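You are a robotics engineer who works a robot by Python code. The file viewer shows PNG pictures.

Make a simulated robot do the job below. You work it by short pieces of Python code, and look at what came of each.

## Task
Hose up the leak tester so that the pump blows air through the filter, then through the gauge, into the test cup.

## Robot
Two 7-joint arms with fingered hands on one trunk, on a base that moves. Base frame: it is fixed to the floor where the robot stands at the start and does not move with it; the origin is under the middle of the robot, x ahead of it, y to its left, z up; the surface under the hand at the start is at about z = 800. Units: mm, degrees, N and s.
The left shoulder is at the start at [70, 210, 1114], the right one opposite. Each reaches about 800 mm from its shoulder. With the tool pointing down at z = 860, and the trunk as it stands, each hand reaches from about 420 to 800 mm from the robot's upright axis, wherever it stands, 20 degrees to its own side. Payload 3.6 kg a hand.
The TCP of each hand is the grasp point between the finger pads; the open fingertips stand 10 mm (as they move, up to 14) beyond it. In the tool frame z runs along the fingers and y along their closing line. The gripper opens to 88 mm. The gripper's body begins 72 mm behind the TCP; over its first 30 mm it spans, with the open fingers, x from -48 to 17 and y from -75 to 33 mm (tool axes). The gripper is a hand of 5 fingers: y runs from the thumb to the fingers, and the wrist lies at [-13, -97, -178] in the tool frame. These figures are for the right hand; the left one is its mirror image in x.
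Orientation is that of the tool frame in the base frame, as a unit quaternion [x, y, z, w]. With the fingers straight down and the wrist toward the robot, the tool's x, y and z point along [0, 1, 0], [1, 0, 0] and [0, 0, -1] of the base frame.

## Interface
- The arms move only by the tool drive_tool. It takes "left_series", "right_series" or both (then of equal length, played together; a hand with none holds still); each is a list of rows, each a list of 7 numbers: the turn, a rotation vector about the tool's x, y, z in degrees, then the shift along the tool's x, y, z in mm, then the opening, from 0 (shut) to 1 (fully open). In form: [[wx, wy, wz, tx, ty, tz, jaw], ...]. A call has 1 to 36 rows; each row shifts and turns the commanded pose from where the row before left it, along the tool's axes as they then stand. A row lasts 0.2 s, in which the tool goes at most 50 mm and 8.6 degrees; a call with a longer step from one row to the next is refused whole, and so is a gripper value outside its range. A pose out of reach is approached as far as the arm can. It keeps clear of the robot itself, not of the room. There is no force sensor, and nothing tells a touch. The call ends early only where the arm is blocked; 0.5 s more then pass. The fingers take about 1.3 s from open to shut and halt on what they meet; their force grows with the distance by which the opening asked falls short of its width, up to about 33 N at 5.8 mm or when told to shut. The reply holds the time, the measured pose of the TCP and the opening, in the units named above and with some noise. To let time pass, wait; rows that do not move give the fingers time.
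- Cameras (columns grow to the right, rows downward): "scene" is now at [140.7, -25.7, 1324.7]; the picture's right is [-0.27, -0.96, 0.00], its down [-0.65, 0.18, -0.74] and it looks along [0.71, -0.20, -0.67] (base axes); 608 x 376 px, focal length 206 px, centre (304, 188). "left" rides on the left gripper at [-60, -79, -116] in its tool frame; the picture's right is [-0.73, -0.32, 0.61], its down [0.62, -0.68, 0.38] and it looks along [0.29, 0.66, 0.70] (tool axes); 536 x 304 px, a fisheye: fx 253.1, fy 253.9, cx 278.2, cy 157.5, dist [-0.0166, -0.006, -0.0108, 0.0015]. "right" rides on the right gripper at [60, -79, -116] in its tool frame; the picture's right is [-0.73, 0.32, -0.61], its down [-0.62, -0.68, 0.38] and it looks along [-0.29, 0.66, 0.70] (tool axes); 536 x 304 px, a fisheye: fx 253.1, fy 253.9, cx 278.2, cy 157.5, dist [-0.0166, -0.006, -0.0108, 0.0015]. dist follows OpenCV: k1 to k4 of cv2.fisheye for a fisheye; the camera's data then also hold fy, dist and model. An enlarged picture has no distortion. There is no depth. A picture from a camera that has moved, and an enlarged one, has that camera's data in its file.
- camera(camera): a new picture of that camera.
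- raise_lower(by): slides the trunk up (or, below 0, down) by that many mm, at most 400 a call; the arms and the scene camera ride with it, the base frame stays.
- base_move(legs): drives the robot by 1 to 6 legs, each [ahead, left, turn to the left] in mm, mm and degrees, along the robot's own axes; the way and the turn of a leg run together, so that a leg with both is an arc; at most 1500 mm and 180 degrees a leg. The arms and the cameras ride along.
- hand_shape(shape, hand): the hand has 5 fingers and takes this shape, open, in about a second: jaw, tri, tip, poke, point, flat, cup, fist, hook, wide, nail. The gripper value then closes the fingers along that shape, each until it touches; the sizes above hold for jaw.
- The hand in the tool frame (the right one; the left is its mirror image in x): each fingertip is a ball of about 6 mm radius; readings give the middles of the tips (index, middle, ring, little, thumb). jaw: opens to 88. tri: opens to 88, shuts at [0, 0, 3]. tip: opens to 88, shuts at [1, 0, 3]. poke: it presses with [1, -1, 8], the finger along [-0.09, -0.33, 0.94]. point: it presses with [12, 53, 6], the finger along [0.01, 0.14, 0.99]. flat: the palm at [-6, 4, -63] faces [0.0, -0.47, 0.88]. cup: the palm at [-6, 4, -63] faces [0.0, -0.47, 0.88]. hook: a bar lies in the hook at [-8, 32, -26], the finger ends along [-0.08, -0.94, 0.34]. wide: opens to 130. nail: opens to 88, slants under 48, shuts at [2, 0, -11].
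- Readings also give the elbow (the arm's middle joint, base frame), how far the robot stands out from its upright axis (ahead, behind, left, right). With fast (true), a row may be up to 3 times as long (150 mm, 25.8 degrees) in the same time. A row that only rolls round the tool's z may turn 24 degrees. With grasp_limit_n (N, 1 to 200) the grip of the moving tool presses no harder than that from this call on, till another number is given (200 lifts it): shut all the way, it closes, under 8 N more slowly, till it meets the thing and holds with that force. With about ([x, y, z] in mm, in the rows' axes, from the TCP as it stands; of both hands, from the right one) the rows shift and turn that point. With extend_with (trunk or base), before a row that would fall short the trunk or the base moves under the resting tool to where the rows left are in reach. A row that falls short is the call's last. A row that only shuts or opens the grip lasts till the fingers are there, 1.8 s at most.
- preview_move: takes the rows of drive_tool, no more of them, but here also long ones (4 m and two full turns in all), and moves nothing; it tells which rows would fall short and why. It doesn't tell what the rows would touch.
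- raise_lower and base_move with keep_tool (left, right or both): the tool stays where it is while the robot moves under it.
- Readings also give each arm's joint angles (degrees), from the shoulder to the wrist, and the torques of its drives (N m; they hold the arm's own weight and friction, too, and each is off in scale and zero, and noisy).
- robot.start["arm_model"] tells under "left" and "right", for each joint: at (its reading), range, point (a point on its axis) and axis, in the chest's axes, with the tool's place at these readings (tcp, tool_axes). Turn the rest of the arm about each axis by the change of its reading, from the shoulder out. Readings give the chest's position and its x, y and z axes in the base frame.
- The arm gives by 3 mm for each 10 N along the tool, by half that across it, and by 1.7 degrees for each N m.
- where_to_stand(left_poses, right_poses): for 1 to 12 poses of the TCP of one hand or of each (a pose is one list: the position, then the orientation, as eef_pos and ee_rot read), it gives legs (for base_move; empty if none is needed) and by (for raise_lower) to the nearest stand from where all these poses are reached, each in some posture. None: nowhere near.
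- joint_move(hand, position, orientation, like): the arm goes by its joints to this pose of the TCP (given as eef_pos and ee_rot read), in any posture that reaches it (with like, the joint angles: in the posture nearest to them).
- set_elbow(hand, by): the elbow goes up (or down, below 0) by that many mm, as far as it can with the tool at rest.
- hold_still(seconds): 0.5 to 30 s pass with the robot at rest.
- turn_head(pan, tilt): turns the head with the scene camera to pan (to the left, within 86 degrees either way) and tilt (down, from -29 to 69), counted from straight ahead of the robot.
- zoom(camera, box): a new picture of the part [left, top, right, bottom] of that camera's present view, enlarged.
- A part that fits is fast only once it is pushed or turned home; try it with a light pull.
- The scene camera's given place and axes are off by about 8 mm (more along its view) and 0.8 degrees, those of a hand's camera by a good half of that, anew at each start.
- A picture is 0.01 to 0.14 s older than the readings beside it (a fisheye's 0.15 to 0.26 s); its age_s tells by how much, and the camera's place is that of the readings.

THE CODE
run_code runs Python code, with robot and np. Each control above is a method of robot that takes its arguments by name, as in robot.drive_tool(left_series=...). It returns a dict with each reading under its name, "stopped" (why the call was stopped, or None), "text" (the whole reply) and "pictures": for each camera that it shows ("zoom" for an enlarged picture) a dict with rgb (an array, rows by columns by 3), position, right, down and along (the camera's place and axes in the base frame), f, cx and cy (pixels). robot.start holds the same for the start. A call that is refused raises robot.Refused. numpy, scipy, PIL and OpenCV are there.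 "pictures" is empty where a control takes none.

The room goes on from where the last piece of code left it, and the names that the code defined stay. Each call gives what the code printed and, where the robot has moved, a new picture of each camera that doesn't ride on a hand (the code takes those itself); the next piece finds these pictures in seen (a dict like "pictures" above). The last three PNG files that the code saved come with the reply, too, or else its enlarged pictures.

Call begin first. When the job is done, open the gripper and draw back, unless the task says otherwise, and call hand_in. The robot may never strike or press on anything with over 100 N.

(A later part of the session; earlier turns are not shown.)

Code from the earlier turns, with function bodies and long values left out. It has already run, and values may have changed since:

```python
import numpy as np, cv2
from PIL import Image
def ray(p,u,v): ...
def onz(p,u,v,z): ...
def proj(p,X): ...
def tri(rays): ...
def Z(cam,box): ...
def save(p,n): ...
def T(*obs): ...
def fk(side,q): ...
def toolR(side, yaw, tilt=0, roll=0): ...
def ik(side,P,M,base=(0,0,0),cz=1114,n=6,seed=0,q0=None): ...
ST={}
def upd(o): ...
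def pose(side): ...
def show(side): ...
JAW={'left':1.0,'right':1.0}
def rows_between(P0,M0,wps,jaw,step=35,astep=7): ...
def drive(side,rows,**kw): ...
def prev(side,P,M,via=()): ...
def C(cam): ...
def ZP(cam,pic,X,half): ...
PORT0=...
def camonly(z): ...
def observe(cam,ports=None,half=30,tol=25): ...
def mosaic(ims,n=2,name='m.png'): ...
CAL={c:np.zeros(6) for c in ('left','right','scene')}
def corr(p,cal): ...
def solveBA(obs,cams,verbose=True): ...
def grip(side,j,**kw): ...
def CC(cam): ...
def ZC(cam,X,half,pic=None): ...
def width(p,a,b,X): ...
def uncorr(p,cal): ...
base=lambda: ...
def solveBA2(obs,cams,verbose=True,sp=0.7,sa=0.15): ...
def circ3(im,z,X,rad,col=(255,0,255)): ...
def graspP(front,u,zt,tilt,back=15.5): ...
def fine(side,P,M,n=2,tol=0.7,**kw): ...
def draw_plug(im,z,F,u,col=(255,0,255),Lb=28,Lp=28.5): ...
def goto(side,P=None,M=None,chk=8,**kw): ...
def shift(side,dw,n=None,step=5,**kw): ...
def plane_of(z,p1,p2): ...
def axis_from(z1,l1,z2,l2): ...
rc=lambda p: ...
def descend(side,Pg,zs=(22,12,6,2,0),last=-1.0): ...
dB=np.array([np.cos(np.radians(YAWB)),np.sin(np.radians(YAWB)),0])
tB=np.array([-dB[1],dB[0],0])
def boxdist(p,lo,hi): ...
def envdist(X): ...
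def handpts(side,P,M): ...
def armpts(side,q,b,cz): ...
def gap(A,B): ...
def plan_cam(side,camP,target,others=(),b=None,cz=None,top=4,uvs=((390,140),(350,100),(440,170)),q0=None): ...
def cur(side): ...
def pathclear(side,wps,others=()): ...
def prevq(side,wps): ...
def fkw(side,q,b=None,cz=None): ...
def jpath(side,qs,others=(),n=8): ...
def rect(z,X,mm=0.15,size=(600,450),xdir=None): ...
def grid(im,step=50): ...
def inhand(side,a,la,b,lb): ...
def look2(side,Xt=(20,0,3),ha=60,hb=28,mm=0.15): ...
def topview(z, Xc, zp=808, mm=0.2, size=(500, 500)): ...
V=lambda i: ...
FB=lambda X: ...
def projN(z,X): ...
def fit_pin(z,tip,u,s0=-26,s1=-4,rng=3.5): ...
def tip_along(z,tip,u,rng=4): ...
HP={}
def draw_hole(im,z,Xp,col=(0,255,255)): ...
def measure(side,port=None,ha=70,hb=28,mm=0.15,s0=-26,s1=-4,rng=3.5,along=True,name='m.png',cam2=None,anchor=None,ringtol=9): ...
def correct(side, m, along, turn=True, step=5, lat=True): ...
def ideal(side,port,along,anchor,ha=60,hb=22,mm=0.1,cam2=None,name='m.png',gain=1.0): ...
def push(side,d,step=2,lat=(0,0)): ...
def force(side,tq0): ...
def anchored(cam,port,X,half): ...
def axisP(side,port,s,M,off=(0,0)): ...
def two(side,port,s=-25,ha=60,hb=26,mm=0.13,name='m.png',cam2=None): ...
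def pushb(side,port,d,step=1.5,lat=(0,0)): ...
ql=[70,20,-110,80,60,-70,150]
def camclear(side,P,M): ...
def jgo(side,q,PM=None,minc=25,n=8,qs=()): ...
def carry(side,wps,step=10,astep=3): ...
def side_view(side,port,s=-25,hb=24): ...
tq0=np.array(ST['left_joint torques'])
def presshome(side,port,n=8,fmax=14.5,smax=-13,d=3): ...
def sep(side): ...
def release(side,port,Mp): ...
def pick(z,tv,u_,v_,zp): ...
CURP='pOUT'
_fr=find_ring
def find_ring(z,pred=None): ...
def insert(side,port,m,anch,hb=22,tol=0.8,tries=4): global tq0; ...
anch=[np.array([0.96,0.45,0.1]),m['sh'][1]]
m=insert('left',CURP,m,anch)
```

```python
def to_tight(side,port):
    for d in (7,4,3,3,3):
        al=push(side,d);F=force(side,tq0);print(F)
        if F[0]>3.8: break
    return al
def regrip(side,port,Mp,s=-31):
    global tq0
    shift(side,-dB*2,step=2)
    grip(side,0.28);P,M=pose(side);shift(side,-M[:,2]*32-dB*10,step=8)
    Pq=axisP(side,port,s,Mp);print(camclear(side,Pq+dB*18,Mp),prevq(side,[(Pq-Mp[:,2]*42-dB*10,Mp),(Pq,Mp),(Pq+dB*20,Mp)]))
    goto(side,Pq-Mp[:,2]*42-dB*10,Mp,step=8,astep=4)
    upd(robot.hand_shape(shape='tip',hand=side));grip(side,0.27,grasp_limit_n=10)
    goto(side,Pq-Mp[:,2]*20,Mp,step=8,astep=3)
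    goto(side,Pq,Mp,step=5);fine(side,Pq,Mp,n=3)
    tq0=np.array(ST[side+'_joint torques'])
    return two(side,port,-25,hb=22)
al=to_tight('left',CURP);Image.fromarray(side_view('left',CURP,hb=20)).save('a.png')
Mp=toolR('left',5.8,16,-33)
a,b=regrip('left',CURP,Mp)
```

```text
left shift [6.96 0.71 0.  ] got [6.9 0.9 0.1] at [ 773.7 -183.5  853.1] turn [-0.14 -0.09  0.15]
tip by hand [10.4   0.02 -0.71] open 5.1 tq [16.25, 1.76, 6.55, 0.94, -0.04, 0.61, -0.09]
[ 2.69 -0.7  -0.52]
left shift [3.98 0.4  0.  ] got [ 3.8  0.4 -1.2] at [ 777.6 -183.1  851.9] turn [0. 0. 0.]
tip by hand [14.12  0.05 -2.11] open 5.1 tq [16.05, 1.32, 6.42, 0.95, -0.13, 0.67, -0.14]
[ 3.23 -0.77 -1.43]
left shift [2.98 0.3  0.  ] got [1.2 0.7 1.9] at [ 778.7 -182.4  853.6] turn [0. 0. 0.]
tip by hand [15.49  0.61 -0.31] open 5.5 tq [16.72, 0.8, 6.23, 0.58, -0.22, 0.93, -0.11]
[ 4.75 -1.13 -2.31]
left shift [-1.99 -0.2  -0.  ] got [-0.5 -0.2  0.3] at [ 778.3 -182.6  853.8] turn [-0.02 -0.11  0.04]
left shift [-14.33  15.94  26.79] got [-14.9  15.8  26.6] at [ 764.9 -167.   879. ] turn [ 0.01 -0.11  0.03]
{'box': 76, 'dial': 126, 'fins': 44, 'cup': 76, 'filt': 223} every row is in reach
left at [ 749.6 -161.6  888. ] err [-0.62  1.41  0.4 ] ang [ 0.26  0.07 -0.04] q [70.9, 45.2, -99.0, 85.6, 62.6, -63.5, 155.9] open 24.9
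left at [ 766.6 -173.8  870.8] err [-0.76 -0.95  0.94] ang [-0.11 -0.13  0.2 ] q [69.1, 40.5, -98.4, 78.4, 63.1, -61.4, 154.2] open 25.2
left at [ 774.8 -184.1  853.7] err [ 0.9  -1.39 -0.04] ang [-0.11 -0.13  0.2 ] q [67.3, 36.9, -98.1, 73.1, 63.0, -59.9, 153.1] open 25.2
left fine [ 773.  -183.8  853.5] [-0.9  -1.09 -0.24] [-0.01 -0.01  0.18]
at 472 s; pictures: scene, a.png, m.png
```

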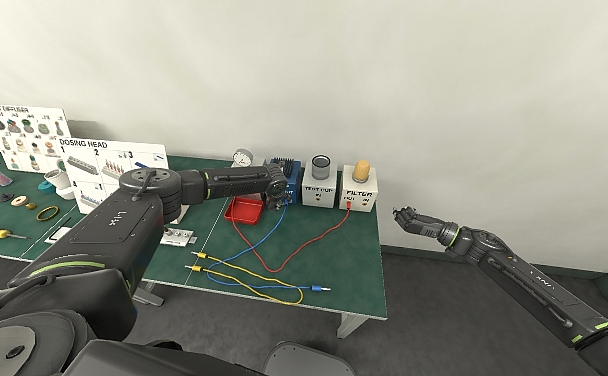

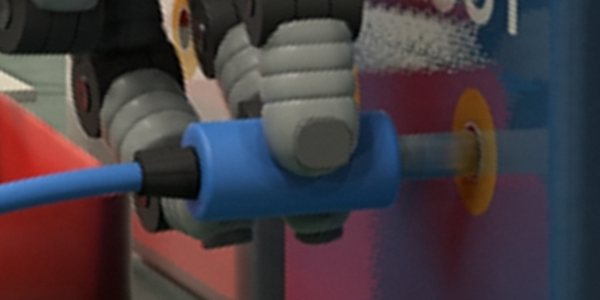

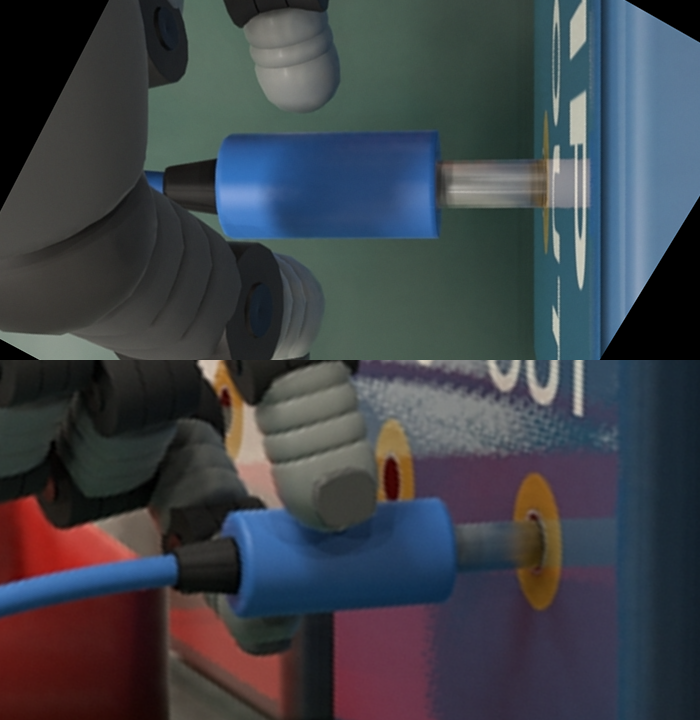

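```python
def squeeze(side):
    grip(side,0.0,grasp_limit_n=10);upd(robot.hold_still(seconds=.5));F=force(side,tq0);print(sep(side),F)
    grip(side,0.0,grasp_limit_n=20);upd(robot.hold_still(seconds=.5));F=force(side,tq0);print(sep(side),F)
    return sep(side)>17 and np.hypot(*F[1:])<4
if squeeze('left'): presshome('left',CURP,n=10,smax=-14)
```

```text
19.8 [ 0.6  -2.04 -1.02]
18.5 [ 1.54 -2.48 -2.5 ]
tips at [-30.87   0.4    0.95] F [ 4.21 -2.09 -0.31] open 7.0 [-1.0, 9.0, 2.5] [0.0, -9.4, 1.9]
tips at [-27.85   4.32   5.66] F [ 4.23 -5.68 -7.36] open 5.4 [-1.6, 4.7, 3.3] [-0.7, -5.9, 0.4]
at 478 s; pictures: scene, m.png
```

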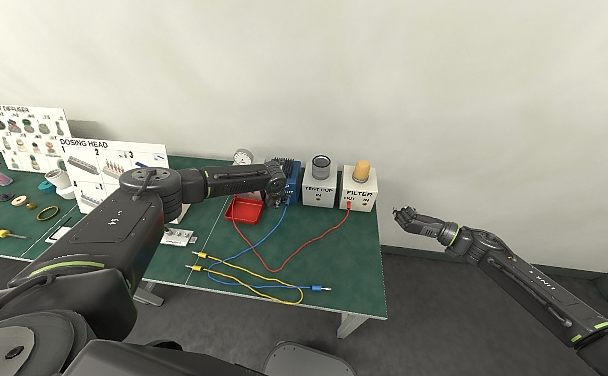

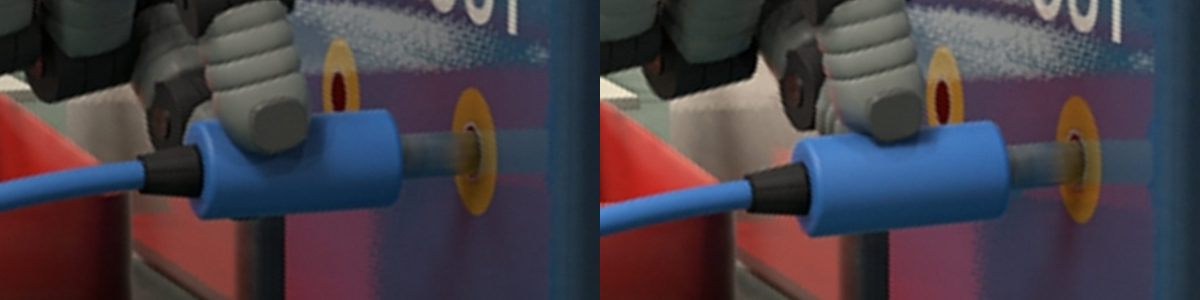

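```python
grip('left',0.27,grasp_limit_n=10);upd(robot.hold_still(seconds=.5))
def radial(M):
    z=M[:,2]-dB*(M[:,2]@dB);return z/np.linalg.norm(z)
Pq=axisP('left',CURP,-31,Mp)+radial(Mp)*1.3
goto('left',Pq,Mp,step=3);fine('left',Pq,Mp,n=4);tq0=np.array(ST['left_joint torques'])
a,b=two('left',CURP,-25,hb=22);ims=[a['rgb'],b['rgb']]
grip('left',0.0,grasp_limit_n=10);upd(robot.hold_still(seconds=.5));print(sep('left'),force('left',tq0))
a,b=two('left',CURP,-25,hb=22);ims+=[a['rgb'],b['rgb']];mosaic(ims)
```

```text
left at [ 772.5 -183.9  852.5] err [-1.47 -0.49 -0.15] ang [-0.02  0.1   0.15] q [67.0, 36.9, -97.7, 73.2, 62.7, -60.1, 153.2] open 25.0
left fine [ 772.9 -184.   854.1] [-1.07 -0.59  1.45] [-0.15 -0.26 -0.25]
21.5 [ 0.17 -2.25  0.26]
at 486 s; pictures: scene, m.png
```

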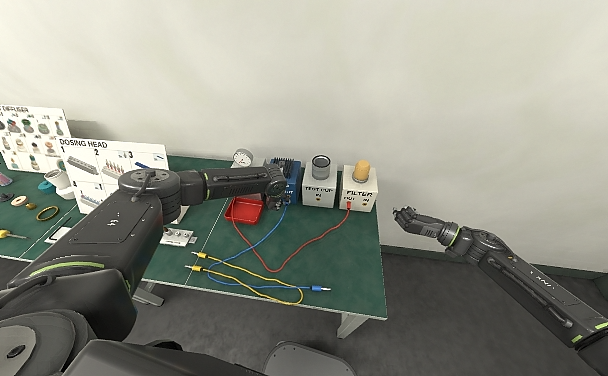

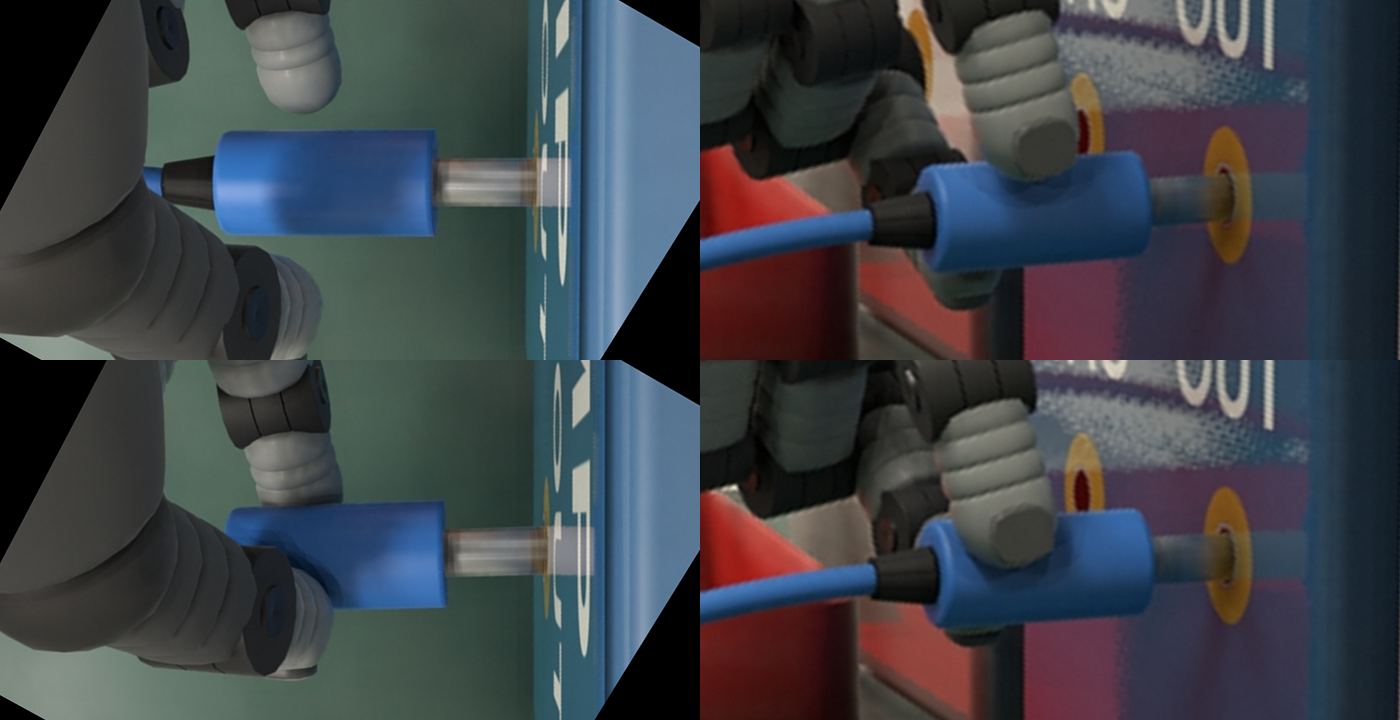

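```python
def settle(side,Pq,tol=0.8,n=8):
    for i in range(n):
        upd(robot.hold_still(seconds=.5));P,M=pose(side);e=Pq-P;el=e-dB*(e@dB)
        if np.linalg.norm(el)<tol and abs(e@dB)<2: break
        drive(side,[[0,0,0,*map(float,M.T@e*0.6),JAW[side]]])
    print('settle',i,pose(side)[0]-Pq)
def presshome(side,port,n=8,fmax=14.5,smax=-13,d=3):
    ims=[];M=pose(side)[1];rd=radial(M);yd=np.cross(rd,dB);W=lambda F:F[0]*dB+F[1]*tB+[0,0,F[2]];F=force(side,tq0)
    for i in range(n):
        fr,fy=W(F)@rd,W(F)@yd;c=rd*(np.clip(fr*0.25,-.6,.6) if abs(fr)>1.2 else 0)-yd*(np.clip(fy*0.3,-1,1) if abs(fy)>1.2 else 0)
        s,F=pushb(side,port,d,lat=(c@tB,c[2]));ims.append(side_view(side,port,hb=21));print('   radial F',round(W(F)@rd,1),'y F',round(W(F)@yd,1))
        if F[0]>fmax or s>smax or sep(side)<15 or np.hypot(*F[1:])>6: break
    mosaic(ims[-6:],2)
grip('left',0.24,grasp_limit_n=10)
Pq=axisP('left',CURP,-31,Mp)+radial(Mp)*1.2+Mp[:,1]*0.5;settle('left',Pq);tq0=np.array(ST['left_joint torques'])
if squeeze('left'): presshome('left',CURP,n=10,smax=-14)
```

```text
settle 0 [-0.83 -0.56  0.64]
20.8 [ 0.8  -0.56  0.19]
18.799999999999997 [ 0.69 -0.82 -0.73]
tips at [-30.51  -1.07  -0.43] F [ 5.66 -1.08  0.03] open 7.1 [-1.1, 9.7, 3.3] [0.5, -9.1, 1.4]
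   radial F 0.6 y F 0.9
tips at [-28.85   0.47   0.17] F [ 8.26 -1.12  0.6 ] open 7.4 [-0.6, 9.9, 3.3] [0.1, -10.0, 2.3]
   radial F 0.1 y F 1.3
tips at [-27.55   0.43  -0.83] F [11.9  -0.7   0.03] open 7.4 [-0.6, 9.9, 3.3] [1.3, -9.5, 1.1]
   radial F 0.4 y F 0.6
tips at [-23.39  -0.19  -0.53] F [ 9.61 -1.15  0.06] open 7.6 [-0.6, 9.9, 3.3] [1.3, -9.5, 1.1]
   radial F 0.6 y F 1.0
tips at [-21.72  -0.56  -0.43] F [10.12 -1.89 -0.47] open 7.6 [-0.6, 9.9, 3.3] [1.3, -9.5, 1.1]
   radial F 1.4 y F 1.3
tips at [-18.29   0.5    0.37] F [ 9.78 -1.03 -0.9 ] open 7.6 [-0.8, 10.0, 2.2] [-0.1, -9.3, 2.3]
   radial F 1.3 y F 0.4
tips at [-16.58   0.53  -0.23] F [14.69 -1.23 -1.88] open 7.6 [-0.8, 10.0, 2.2] [1.6, -9.5, 2.7]
   radial F 2.2 y F -0.0
at 500 s; pictures: scene, m.png
```

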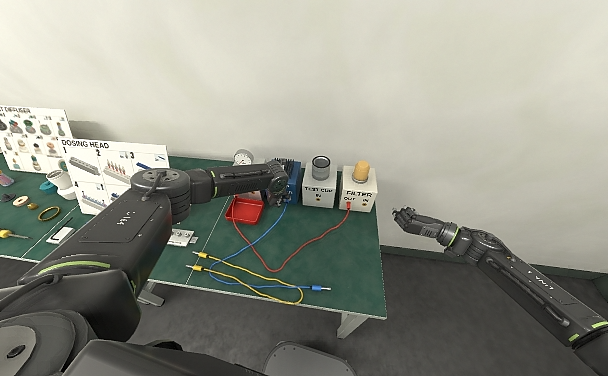

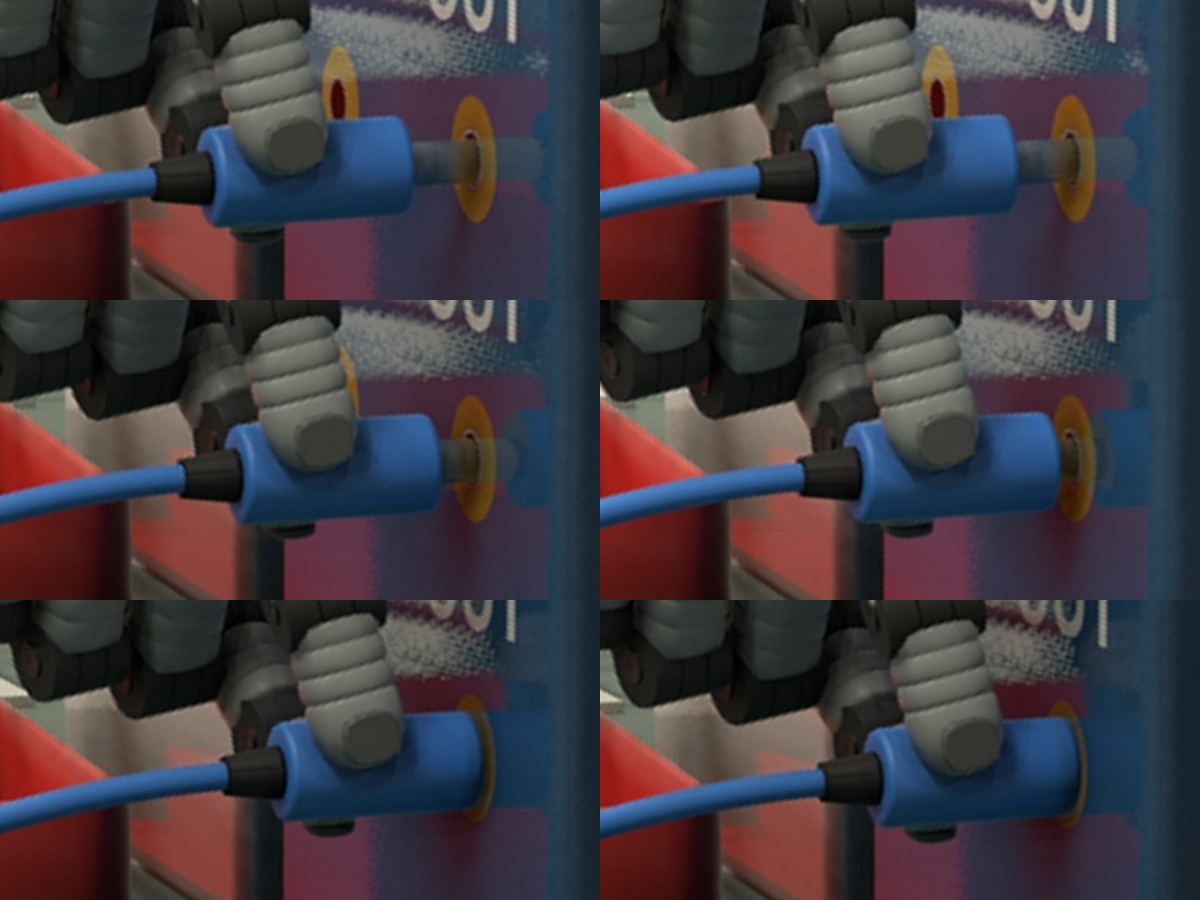

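```python
release('left',CURP,Mp)
goto('left',[690,-170,945],toolR('left',-25,10,-22),step=20,astep=5)
upd(robot.hand_shape(shape='tri',hand='left'));grip('left',0.27,grasp_limit_n=10)
upd(robot.base_move(legs=[[8,-240,0]]));print(base());show('left');show('right')
for nm,P_,M_ in [('b2',(513,-357,810),toolR('left',-80,3)),('mid',(650,-440,865),toolR('left',-42,4,-18)),('pre',PORT0['fIN']-90*dB,toolR('left',5.8,4,-22)),('in',PORT0['fIN']-24*dB,toolR('left',5.8,4,-22)),('home',PORT0['fIN']-14*dB,toolR('left',5.8,16,-25))]:
    o=ik('left',P_,M_,base(),1285,n=1,q0=ql)[0];print(nm,o[0],o[1],o[2],camclear('left',P_,M_))
```

```text
tips at [-18.2   -0.62  -0.52] F [ 6.6  -1.15  0.06] open 7.6 [-0.8, 10.0, 2.2] [-0.1, -10.3, 1.3]
left shift [-33.34  15.03  28.22] got [-32.6  14.4  27.8] at [ 756.4 -166.6  880.9] turn [-0.02 -0.13  0.04]
left at [ 689.6 -171.   945. ] err [-0.4 -1.   0. ] ang [-0.13 -0.1   0.31] q [79.5, 52.2, -103.6, 104.6, 59.4, -72.6, 132.0] open 24.9
(188.5, -639.0, np.float64(-0.4640856646800507))
left t 512.7 pos [694.4, -411.7, 944.8] rot [0.191, 0.959, -0.203, 0.043] open 23.4 q [79.6, 52.1, -103.5, 104.6, 59.5, -72.7, 132.0] elb [466.0, -206.9, 1243.3]
right t 512.7 pos [753.8, -804.5, 970.0] rot [-0.168, 0.749, 0.169, 0.618] open 22.6 q [34.7, 49.3, -58.6, 80.4, -18.7, 39.9, -13.2] elb [389.0, -1066.1, 1118.6]
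b2 0.0 23 [ 28.  71. -91. 121. -12. -55. 108.] {'box': 371, 'dial': 538, 'fins': 440, 'cup': 406, 'filt': 408}
mid 0.0 14 [  76.   45. -115.  105.   49.  -67.  127.] {'box': 175, 'dial': 483, 'fins': 344, 'cup': 251, 'filt': 198}
pre 0.0 14 [  79.   21. -119.   69.   80.  -67.  154.] {'box': 66, 'dial': 456, 'fins': 306, 'cup': 179, 'filt': 67}
in 0.0 13 [  73.   10. -113.   39.   85.  -68.  134.] {'box': 60, 'dial': 449, 'fins': 299, 'cup': 156, 'filt': 25}
home 0.0 16 [  70.   18. -102.   53.   65.  -65.  151.] {'box': 70, 'dial': 440, 'fins': 290, 'cup': 151, 'filt': 23}
at 513 s; pictures: scene, m.png
```

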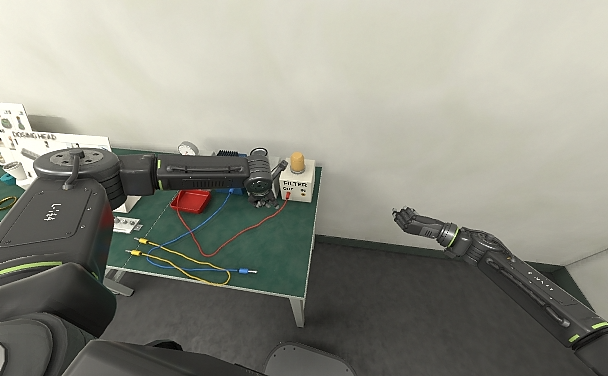

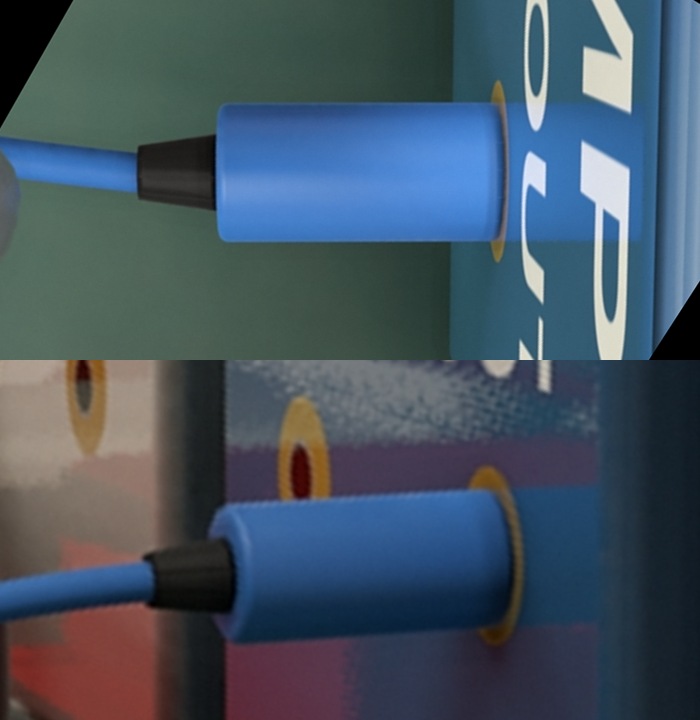

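```python
Mg=toolR('left',-80,3);Ph=np.array([522,-350,865.])
wps=[([620,-370,920],toolR('left',-60,6,-12)),(Ph,Mg)];print(prevq('left',wps))
goto('left',Ph,Mg,via=wps[:1],step=20,astep=5);upd(robot.hold_still(seconds=.5))
X=np.array([517,-370,808.]);z=ZC('left',X,70);tv=topview(z,X,mm=.2);save(tv,'a.png')
```

```text
every row is in reach
left at [ 522.1 -351.6  865.9] err [ 0.1 -1.6  0.9] ang [-0.07 -0.24 -0.34] q [62.1, 76.3, -121.4, 129.4, -6.4, -55.8, 110.9] open 23.4
at 516 s; pictures: scene, a.png
```

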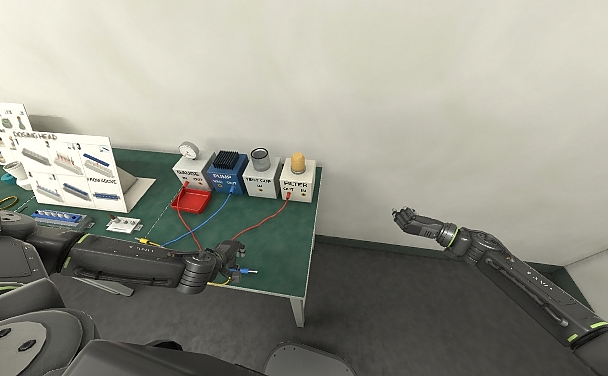

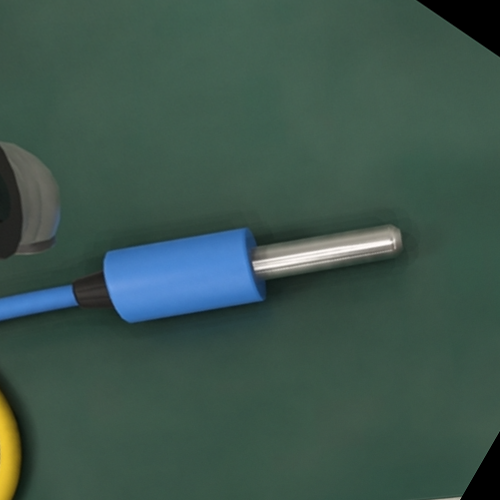

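```python
def grasp(side,F,u,tilt=3,back=15.5):
    Pg,yaw=graspP(F,u,810,tilt,back=back);Mg=toolR(side,yaw,tilt);print(F,Pg,yaw)
    goto(side,Pg+[0,0,30],Mg,step=10)
    descend(side,Pg,zs=(18,9,4,0),last=0)
    t0=np.array(ST[side+'_joint torques']);P,M=pose(side);Fz=0
    for i in range(4):
        P,M=pose(side);d=(Pg-P)*[.5,.5,0]+[0,0,-1.2];drive(side,[[0,0,0,*map(float,M.T@d),JAW[side]]]);upd(robot.hold_still(seconds=.5))
        Fz=force(side,t0)[2];print('touch',pose(side)[0]-Pg,round(Fz,1))
        if Fz<-1.5 or (pose(side)[0][2]<810.3 and i>0): break
    a0=ZC(side,Pg+u/np.linalg.norm(u)*10,60)
    grip(side,0.0,grasp_limit_n=10);upd(robot.hold_still(seconds=.5));print(pose(side)[0],ST[side+'_opening'],ST[side+'_fingertips'])
    shift(side,[0,0,14],step=4);upd(robot.hold_still(seconds=1.5));print(ST[side+'_fingertips'],sep(side))
    sg=1 if side=='right' else -1;P,M=pose(side);Xc=P+M@[20*sg,0,3];a=rect(ZC(side,Xc,60),Xc,xdir=sg*M[:,0]);mosaic([a0['rgb'],a['rgb']]);return Mg
F=pick(z,tv,256,264,805.5);u=pick(z,tv,401,239,805.5)-F
Mg=grasp('left',F,u)
```

```text
[ 515.1  -370.54  805.5 ] [ 512.45 -355.11  810.  ] -80.22068727490522
left at [ 512.1 -352.8  839.8] err [-0.35  2.31 -0.2 ] ang [-0.16 -0.17 -0.12] q [57.8, 73.9, -121.4, 127.1, -10.9, -56.5, 115.0] open 23.4
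18 [ 0.45  1.21 18.2 ] [6.03, 5.19, 4.23, 3.38] 23.4
9 [-0.65  0.31  7.5 ] [5.83, 5.26, 4.24, 3.42] 23.4
4 [ 0.75 -0.19  4.5 ] [5.74, 5.42, 3.83, 3.54] 23.4
0 [ 0.25 -0.49  0.8 ] [5.11, 4.44, 3.71, 3.08] 23.6
touch [-0.85 -1.19  0.1 ] -2.1
[ 512.  -355.3  810.7] 11.0 [[-6.5, 11.4, 3.2], [6.5, 10.7, 3.0], [21.6, -6.3, -48.4], [29.5, -7.5, -54.3], [-0.7, -11.6, 2.8]]
left shift [ 0.  0. 14.] got [ 1.2 -0.6 13.1] at [ 513.2 -355.9  823.8] turn [0. 0. 0.]
[[-8.1, 10.1, 3.4], [6.5, 10.7, 3.0], [21.4, -4.5, -55.1], [31.8, -5.0, -58.7], [-0.7, -11.6, 2.8]] 22.0
at 528 s; pictures: scene, m.png
```

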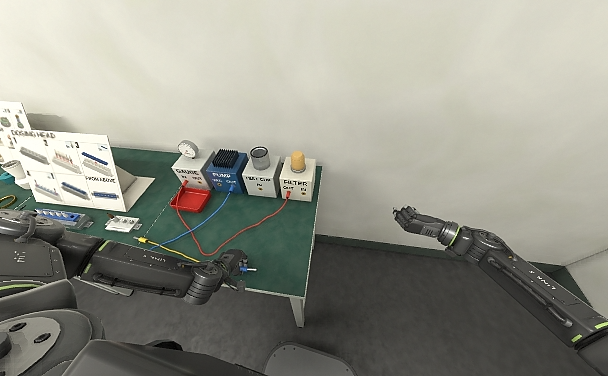

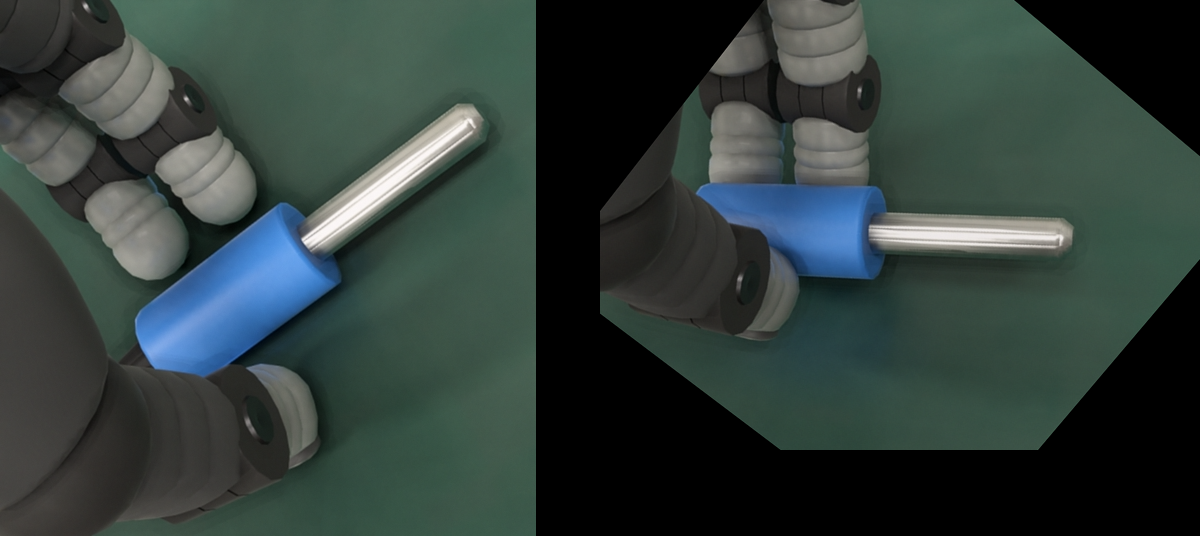

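```python
Mi=toolR('left',5.8,4,-22);Pp=PORT0['fIN']-dB*90+[0,0,8]
wps=[([540,-395,850],toolR('left',-75,3,-3)),([630,-455,858],toolR('left',-50,4,-15)),([700,-480,860],toolR('left',-18,4,-21)),(Pp,Mi)]
print(prevq('left',wps));carry('left',wps[:2])
z=corr(Z('scene',[120,150,340,310]),CAL['scene']);save(z,'a.png')
```

```text
every row is in reach
[ 538.9 -394.6  849.1] sep 22.0 [60.7, 64.8, -117.5, 127.2, 3.1, -65.5, 114.3]
[ 630.3 -456.   858. ] sep 22.0 [66.6, 46.3, -105.8, 109.1, 38.8, -72.7, 121.9]
at 534 s; pictures: scene, a.png
```

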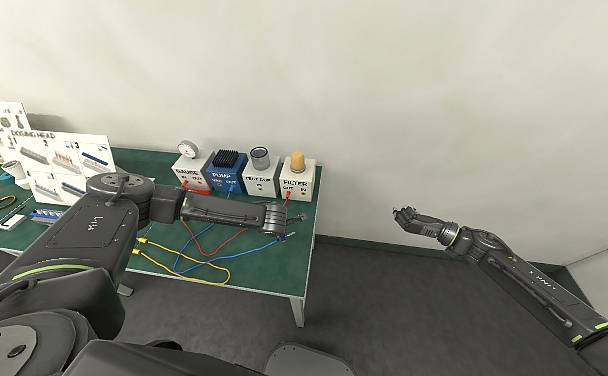

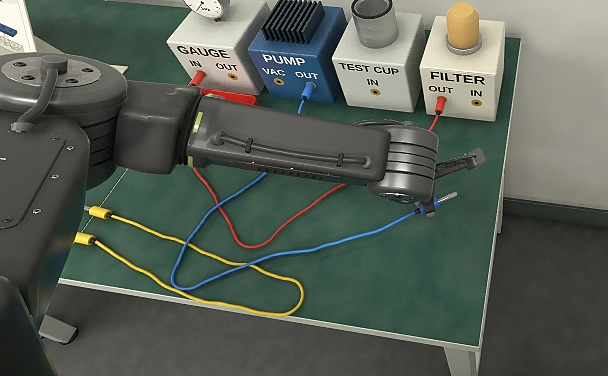

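```python
carry('left',wps[2:]);upd(robot.hold_still(seconds=.5))
a,b=look2('left',(35,0,3),ha=70,hb=23,mm=0.2);mosaic([a['rgb'],b['rgb']])
```

```text
[ 700.6 -478.7  859.3] sep 22.0 [75.4, 32.7, -110.3, 88.2, 62.5, -71.4, 141.2]
[ 747.8 -483.8  860.1] sep 21.4 [75.0, 24.1, -108.9, 70.5, 72.9, -73.0, 153.0]
at 539 s; pictures: scene, m.png
```

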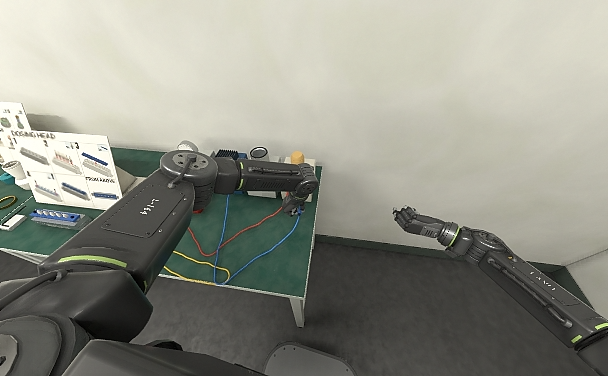

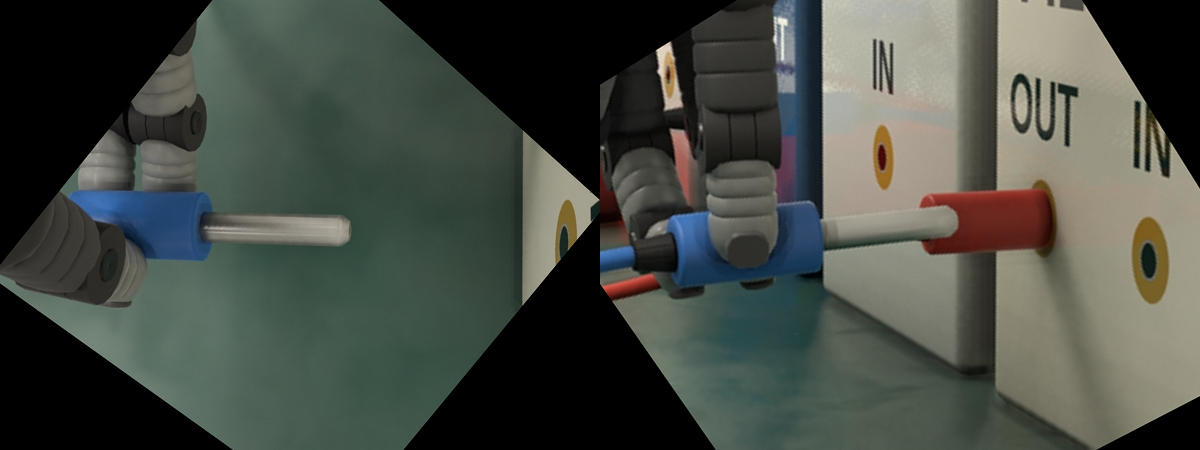

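```python
HP['left']=inhand('left',a,[(351,231),(204,226.5)],b,[(358,221),(216,236)])
CURP='fIN'
m=measure('left',CURP,ha=88,hb=23,mm=.2,name='a.png');s1_=m['sh'][0]
correct('left',m,-32)
m=measure('left',CURP,ha=75,hb=23,mm=.17)
P,M=pose('left');print(camclear('left',P+dB*52,M),prevq('left',[(P+dB*54,M)]))
```

```text
stereo angle 68 tip [-45.21  -0.88   3.82] [-46.    -1.34   3.74] [0.8 0.8] front [-15.07  -0.31   3.1 ] [-16.12  -0.92   2.87] [0.9 0.9] len 30.2 u tool [-1.   -0.02  0.02] world yaw,pitch [6.   2.93]
ring seen [True, True] shifts [array([ 0.83, -0.59,  0.05]), array([-0.3 ,  0.47,  2.02])]
open 10.2 stereo 68 tipH [-45.49  -2.36   1.41] uH [-1.   -0.02  0.02] yaw,pitch [5.88 3.47] scores [5. 6.]
tip-port (along,left,up) [-42.94  -1.3   11.  ]
left at [ 758.1 -482.4  852.6] err [-0.47 -1.16  0.74] ang [ 0.02 -0.07  0.12] q [75.8, 20.0, -112.3, 61.4, 80.7, -71.6, 145.9] open 9.3
ring seen [True, True] shifts [array([ 0.15, -0.01,  0.01]), array([-0.32,  0.5 ,  2.16])]
open 9.3 stereo 68 tipH [-46.42  -1.34   2.46] uH [-1.   -0.    0.02] yaw,pitch [ 6.98 -0.39] scores [3.7 5.8]
tip-port (along,left,up) [-32.29   0.03  -0.56]
{'box': 57, 'dial': 448, 'fins': 298, 'cup': 154, 'filt': 21} every row is in reach
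at 541 s; pictures: scene, a.png, m.png
```

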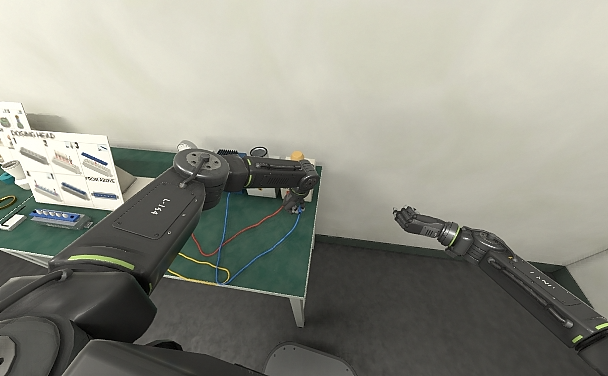

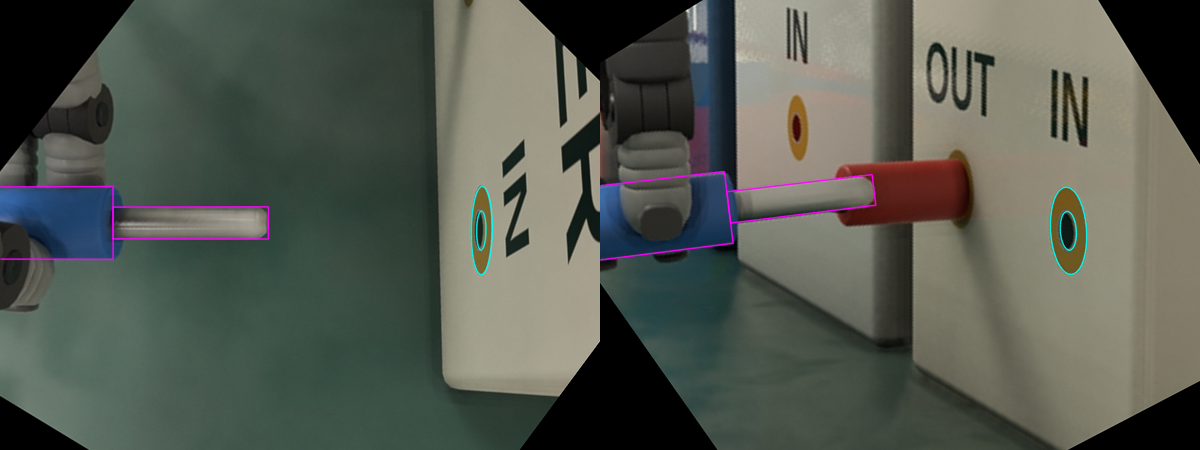

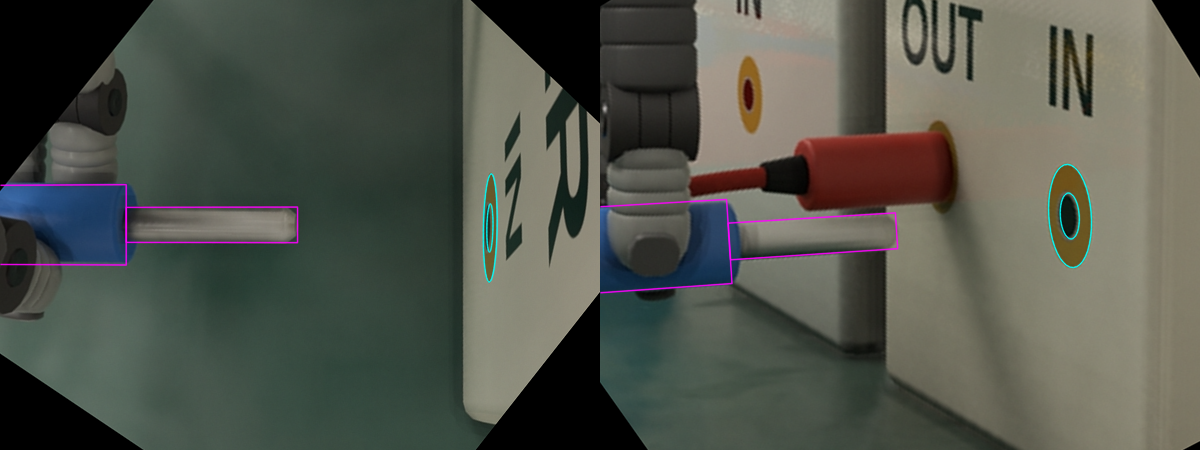

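```python
anch=[(s1_+m['sh'][0])/2,m['sh'][1]]
m=insert('left',CURP,m,anch,hb=23)
```

```text
left at [ 785.2 -478.7  852.3] err [ 1.02  0.22 -0.55] ang [-0.03  0.28  0.04] q [74.2, 15.7, -110.5, 49.8, 81.9, -71.5, 137.6] open 9.3
ring seen [False, True] shifts [array([ 0.49, -0.3 ,  0.03]), array([-0.35,  0.48,  2.02])]
open 9.3 stereo 68 tipH [-46.4  -0.9   2.5] uH [-1.    0.02  0.03] yaw,pitch [ 6.57 -1.21] scores [3.9 3.4]
tip-port (along,left,up) [-5.3   0.98 -0.86]
left shift [-0.01 -0.89  0.78] got [-1.3 -0.1  1.1] at [ 783.2 -478.1  853.5] turn [0. 0. 0.]
ring seen [False, True] shifts [array([ 0.49, -0.3 ,  0.03]), array([-0.28,  0.47,  2.09])]
open 8.9 stereo 68 tipH [-46.28  -0.83   3.61] uH [-1.    0.02  0.03] yaw,pitch [ 6.92 -1.54] scores [3.8 3.7]
tip-port (along,left,up) [-6.73  0.56 -0.83]
left shift [ 0.66 -0.44  0.74] got [ 1.8 -0.8  0.1] at [ 785.  -479.   853.6] turn [0. 0. 0.]
ring seen [False, True] shifts [array([ 0.49, -0.3 ,  0.03]), array([-0.09,  0.41,  2.09])]
open 9.0 stereo 68 tipH [-46.33  -0.87   3.17] uH [-1.    0.05  0.05] yaw,pitch [ 7.77 -3.  ] scores [3.9 3.7]
tip-port (along,left,up) [-4.79 -0.41 -0.2 ]
left shift [9.74 0.99 0.  ] got [ 9.5  0.  -0.4] at [ 794.7 -479.1  853.3] turn [-0.01  0.11 -0.02]
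tip by hand [ 4.41 -1.04 -0.53] open 9.2 tq [16.78, 0.24, 4.95, -0.25, 0.04, 0.09, -0.18]
[-0.14 -0.23  0.7 ]
at 548 s; pictures: scene, a.png, m.png
```

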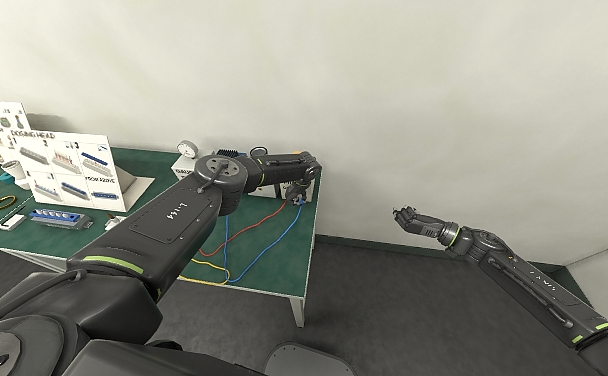

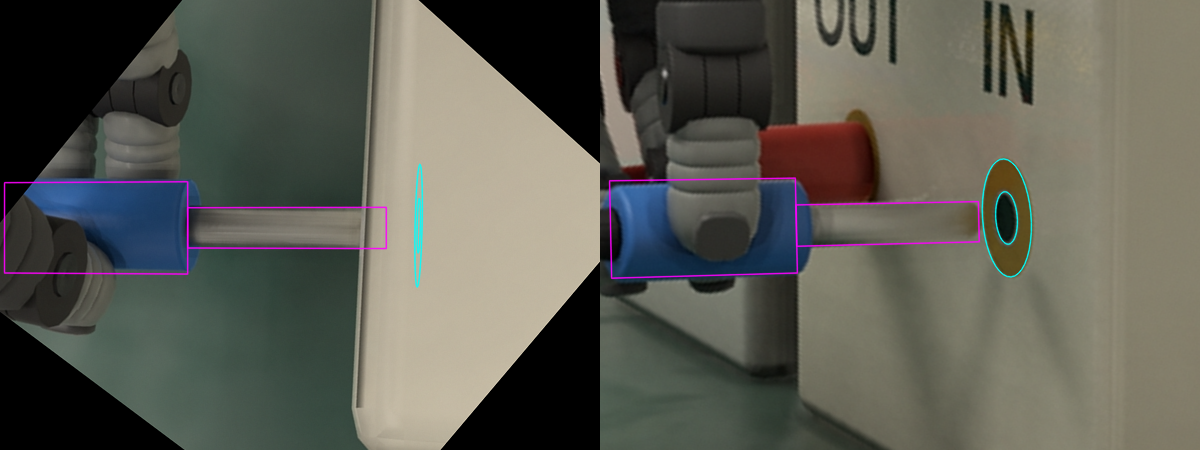

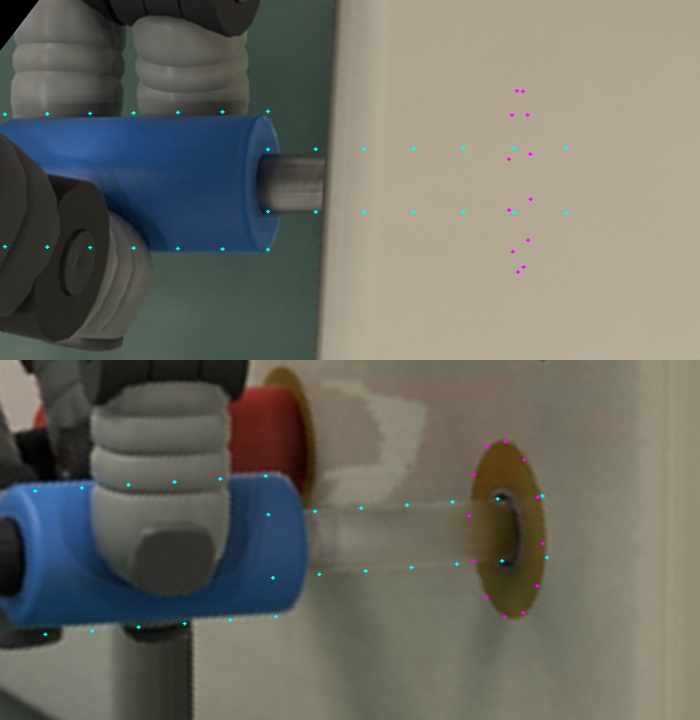

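```python
def regrip(side,port,Mp,s=-31,up=52,hb=22):
    global tq0
    shift(side,-dB*2,step=2)
    grip(side,0.28);P,M=pose(side);shift(side,-M[:,2]*32-dB*10,step=8)
    Pq=axisP(side,port,s,Mp)+radial(Mp)*0.7;print(camclear(side,Pq+dB*18,Mp),prevq(side,[(Pq-Mp[:,2]*up-dB*10,Mp),(Pq,Mp),(Pq+dB*20,Mp)]))
    goto(side,Pq-Mp[:,2]*up-dB*10,Mp,step=8,astep=4)
    upd(robot.hand_shape(shape='tip',hand=side));grip(side,0.27,grasp_limit_n=10)
    goto(side,Pq-Mp[:,2]*20,Mp,step=8,astep=3)
    goto(side,Pq,Mp,step=5);settle(side,Pq)
    tq0=np.array(ST[side+'_joint torques'])
    return two(side,port,-25,hb=hb)
al=to_tight('left',CURP);Image.fromarray(side_view('left',CURP,hb=21)).save('a.png')
Mp=toolR('left',5.8,16,-25)
a,b=regrip('left',CURP,Mp)
```

```text
left shift [6.96 0.71 0.  ] got [5.  1.4 0.8] at [ 799.9 -477.7  854.2] turn [-0.01  0.11 -0.02]
tip by hand [ 9.62 -0.16  0.27] open 9.2 tq [17.87, 0.22, 5.31, -0.41, -0.23, 0.49, -0.14]
[ 2.24 -0.59  1.01]
left shift [3.98 0.4  0.  ] got [ 4.2 -0.2 -0.2] at [ 804.2 -477.9  854. ] turn [0.11 0.01 0.  ]
tip by hand [13.87 -0.89  0.07] open 9.3 tq [18.24, -0.04, 5.29, -0.54, -0.35, 0.79, -0.11]
[ 3.84 -0.96  0.39]
left shift [-1.99 -0.2  -0.  ] got [-0.5 -0.4 -0.7] at [ 803.8 -478.4  853.3] turn [-0.11 -0.1   0.13]
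left shift [-11.61  10.85  29.67] got [-12.4  10.7  31.1] at [ 791.2 -467.8  884.5] turn [ 0.12 -0.13 -0.09]
{'box': 72, 'dial': 439, 'fins': 289, 'cup': 150, 'filt': 23} every row is in reach
left at [ 776.3 -460.1  898.7] err [-1.42 -0.66  0.1 ] ang [ 0.04  0.28 -0.18] q [83.1, 29.2, -116.2, 78.2, 70.3, -65.0, 164.1] open 26.3
left at [ 798.7 -470.9  869.3] err [ 0.94 -0.43 -1.42] ang [ 0.06 -0.1  -0.21] q [78.4, 23.0, -114.9, 66.3, 71.0, -62.4, 159.8] open 21.3
left at [ 805.2 -477.4  853.1] err [ 1.14  0.59 -0.2 ] ang [-0.14 -0.22  0.39] q [75.8, 20.1, -114.2, 60.8, 71.0, -61.0, 158.7] open 21.3
settle 0 [ 1.04  0.39 -0.5 ]
at 563 s; pictures: scene, a.png, m.png
```

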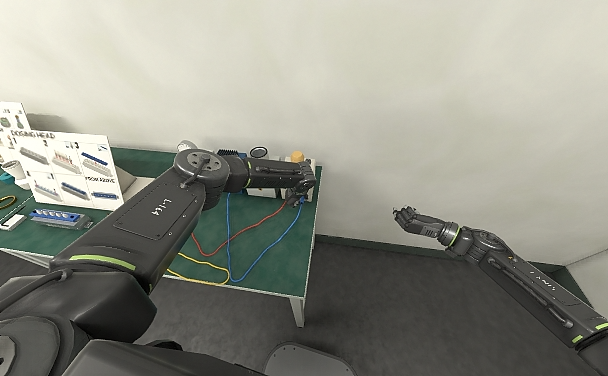

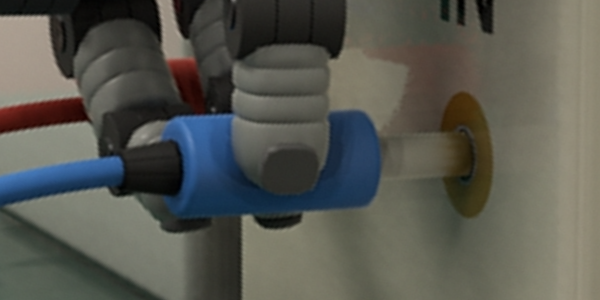

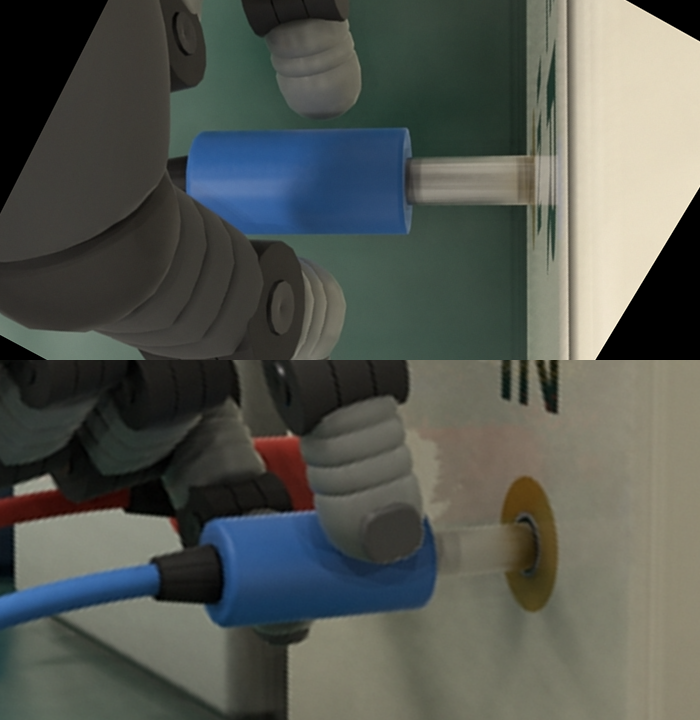

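```python
Pq=axisP('left',CURP,-35,Mp)+radial(Mp)*1.0;goto('left',Pq,Mp,step=3);settle('left',Pq);tq0=np.array(ST['left_joint torques'])
if squeeze('left'): presshome('left',CURP,n=11,smax=-14)
```

```text
left at [ 799.8 -479.   853.1] err [-0.29 -0.48  0.07] ang [-0.03 -0.24 -0.31] q [76.0, 20.8, -114.5, 62.7, 70.2, -61.1, 159.6] open 21.3
settle 0 [-0.29 -0.58  0.17]
21.4 [ 0.63 -0.23 -0.01]
20.0 [ 0.86 -0.29 -0.31]
tips at [-33.06  -0.2    0.27] F [ 3.7  -0.42 -0.51] open 5.3 [-1.2, 10.4, 4.4] [-1.0, -9.8, 1.3]
   radial F 0.6 y F 0.2
tips at [-30.77  -0.43  -0.13] F [ 3.96 -0.2  -1.01] open 5.3 [-1.2, 10.4, 4.4] [-1.0, -9.8, 1.3]
   radial F 1.0 y F -0.2
tips at [-28.98   0.39  -0.53] F [ 6.93 -0.93  0.37] open 5.2 [-1.2, 10.4, 4.4] [0.3, -10.3, 1.6]
   radial F 0.1 y F 1.0
tips at [-25.62  -0.05  -1.74] F [11.68 -1.06 -0.68] open 5.2 [-0.3, 9.5, 3.6] [0.7, -10.8, 1.9]
   radial F 1.1 y F 0.7
tips at [-21.92  -0.33   0.57] F [ 9.42 -0.34 -0.  ] open 5.2 [-1.0, 10.1, 4.2] [-0.3, -9.7, 2.1]
   radial F 0.1 y F 0.3
tips at [-19.45   0.32  -0.54] F [ 9.34 -0.46 -0.07] open 5.2 [-1.0, 10.1, 4.2] [-0.3, -9.7, 2.1]
   radial F 0.3 y F 0.4
tips at [-15.93   0.36  -0.54] F [ 9.5  -0.11 -0.55] open 5.2 [-1.0, 10.1, 4.2] [-0.3, -9.7, 2.1]
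   radial F 0.5 y F -0.1
tips at [-16.33   0.4   -0.04] F [13.7  -1.47 -1.28] open 5.2 [-0.1, 9.8, 4.1] [-0.3, -9.7, 2.1]
   radial F 1.8 y F 0.8
tips at [-14.3    0.5   -0.64] F [16.44 -1.93 -0.83] open 5.4 [-0.1, 9.8, 4.1] [-0.3, -9.7, 2.1]
   radial F 1.6 y F 1.4
at 578 s; pictures: scene, m.png
```

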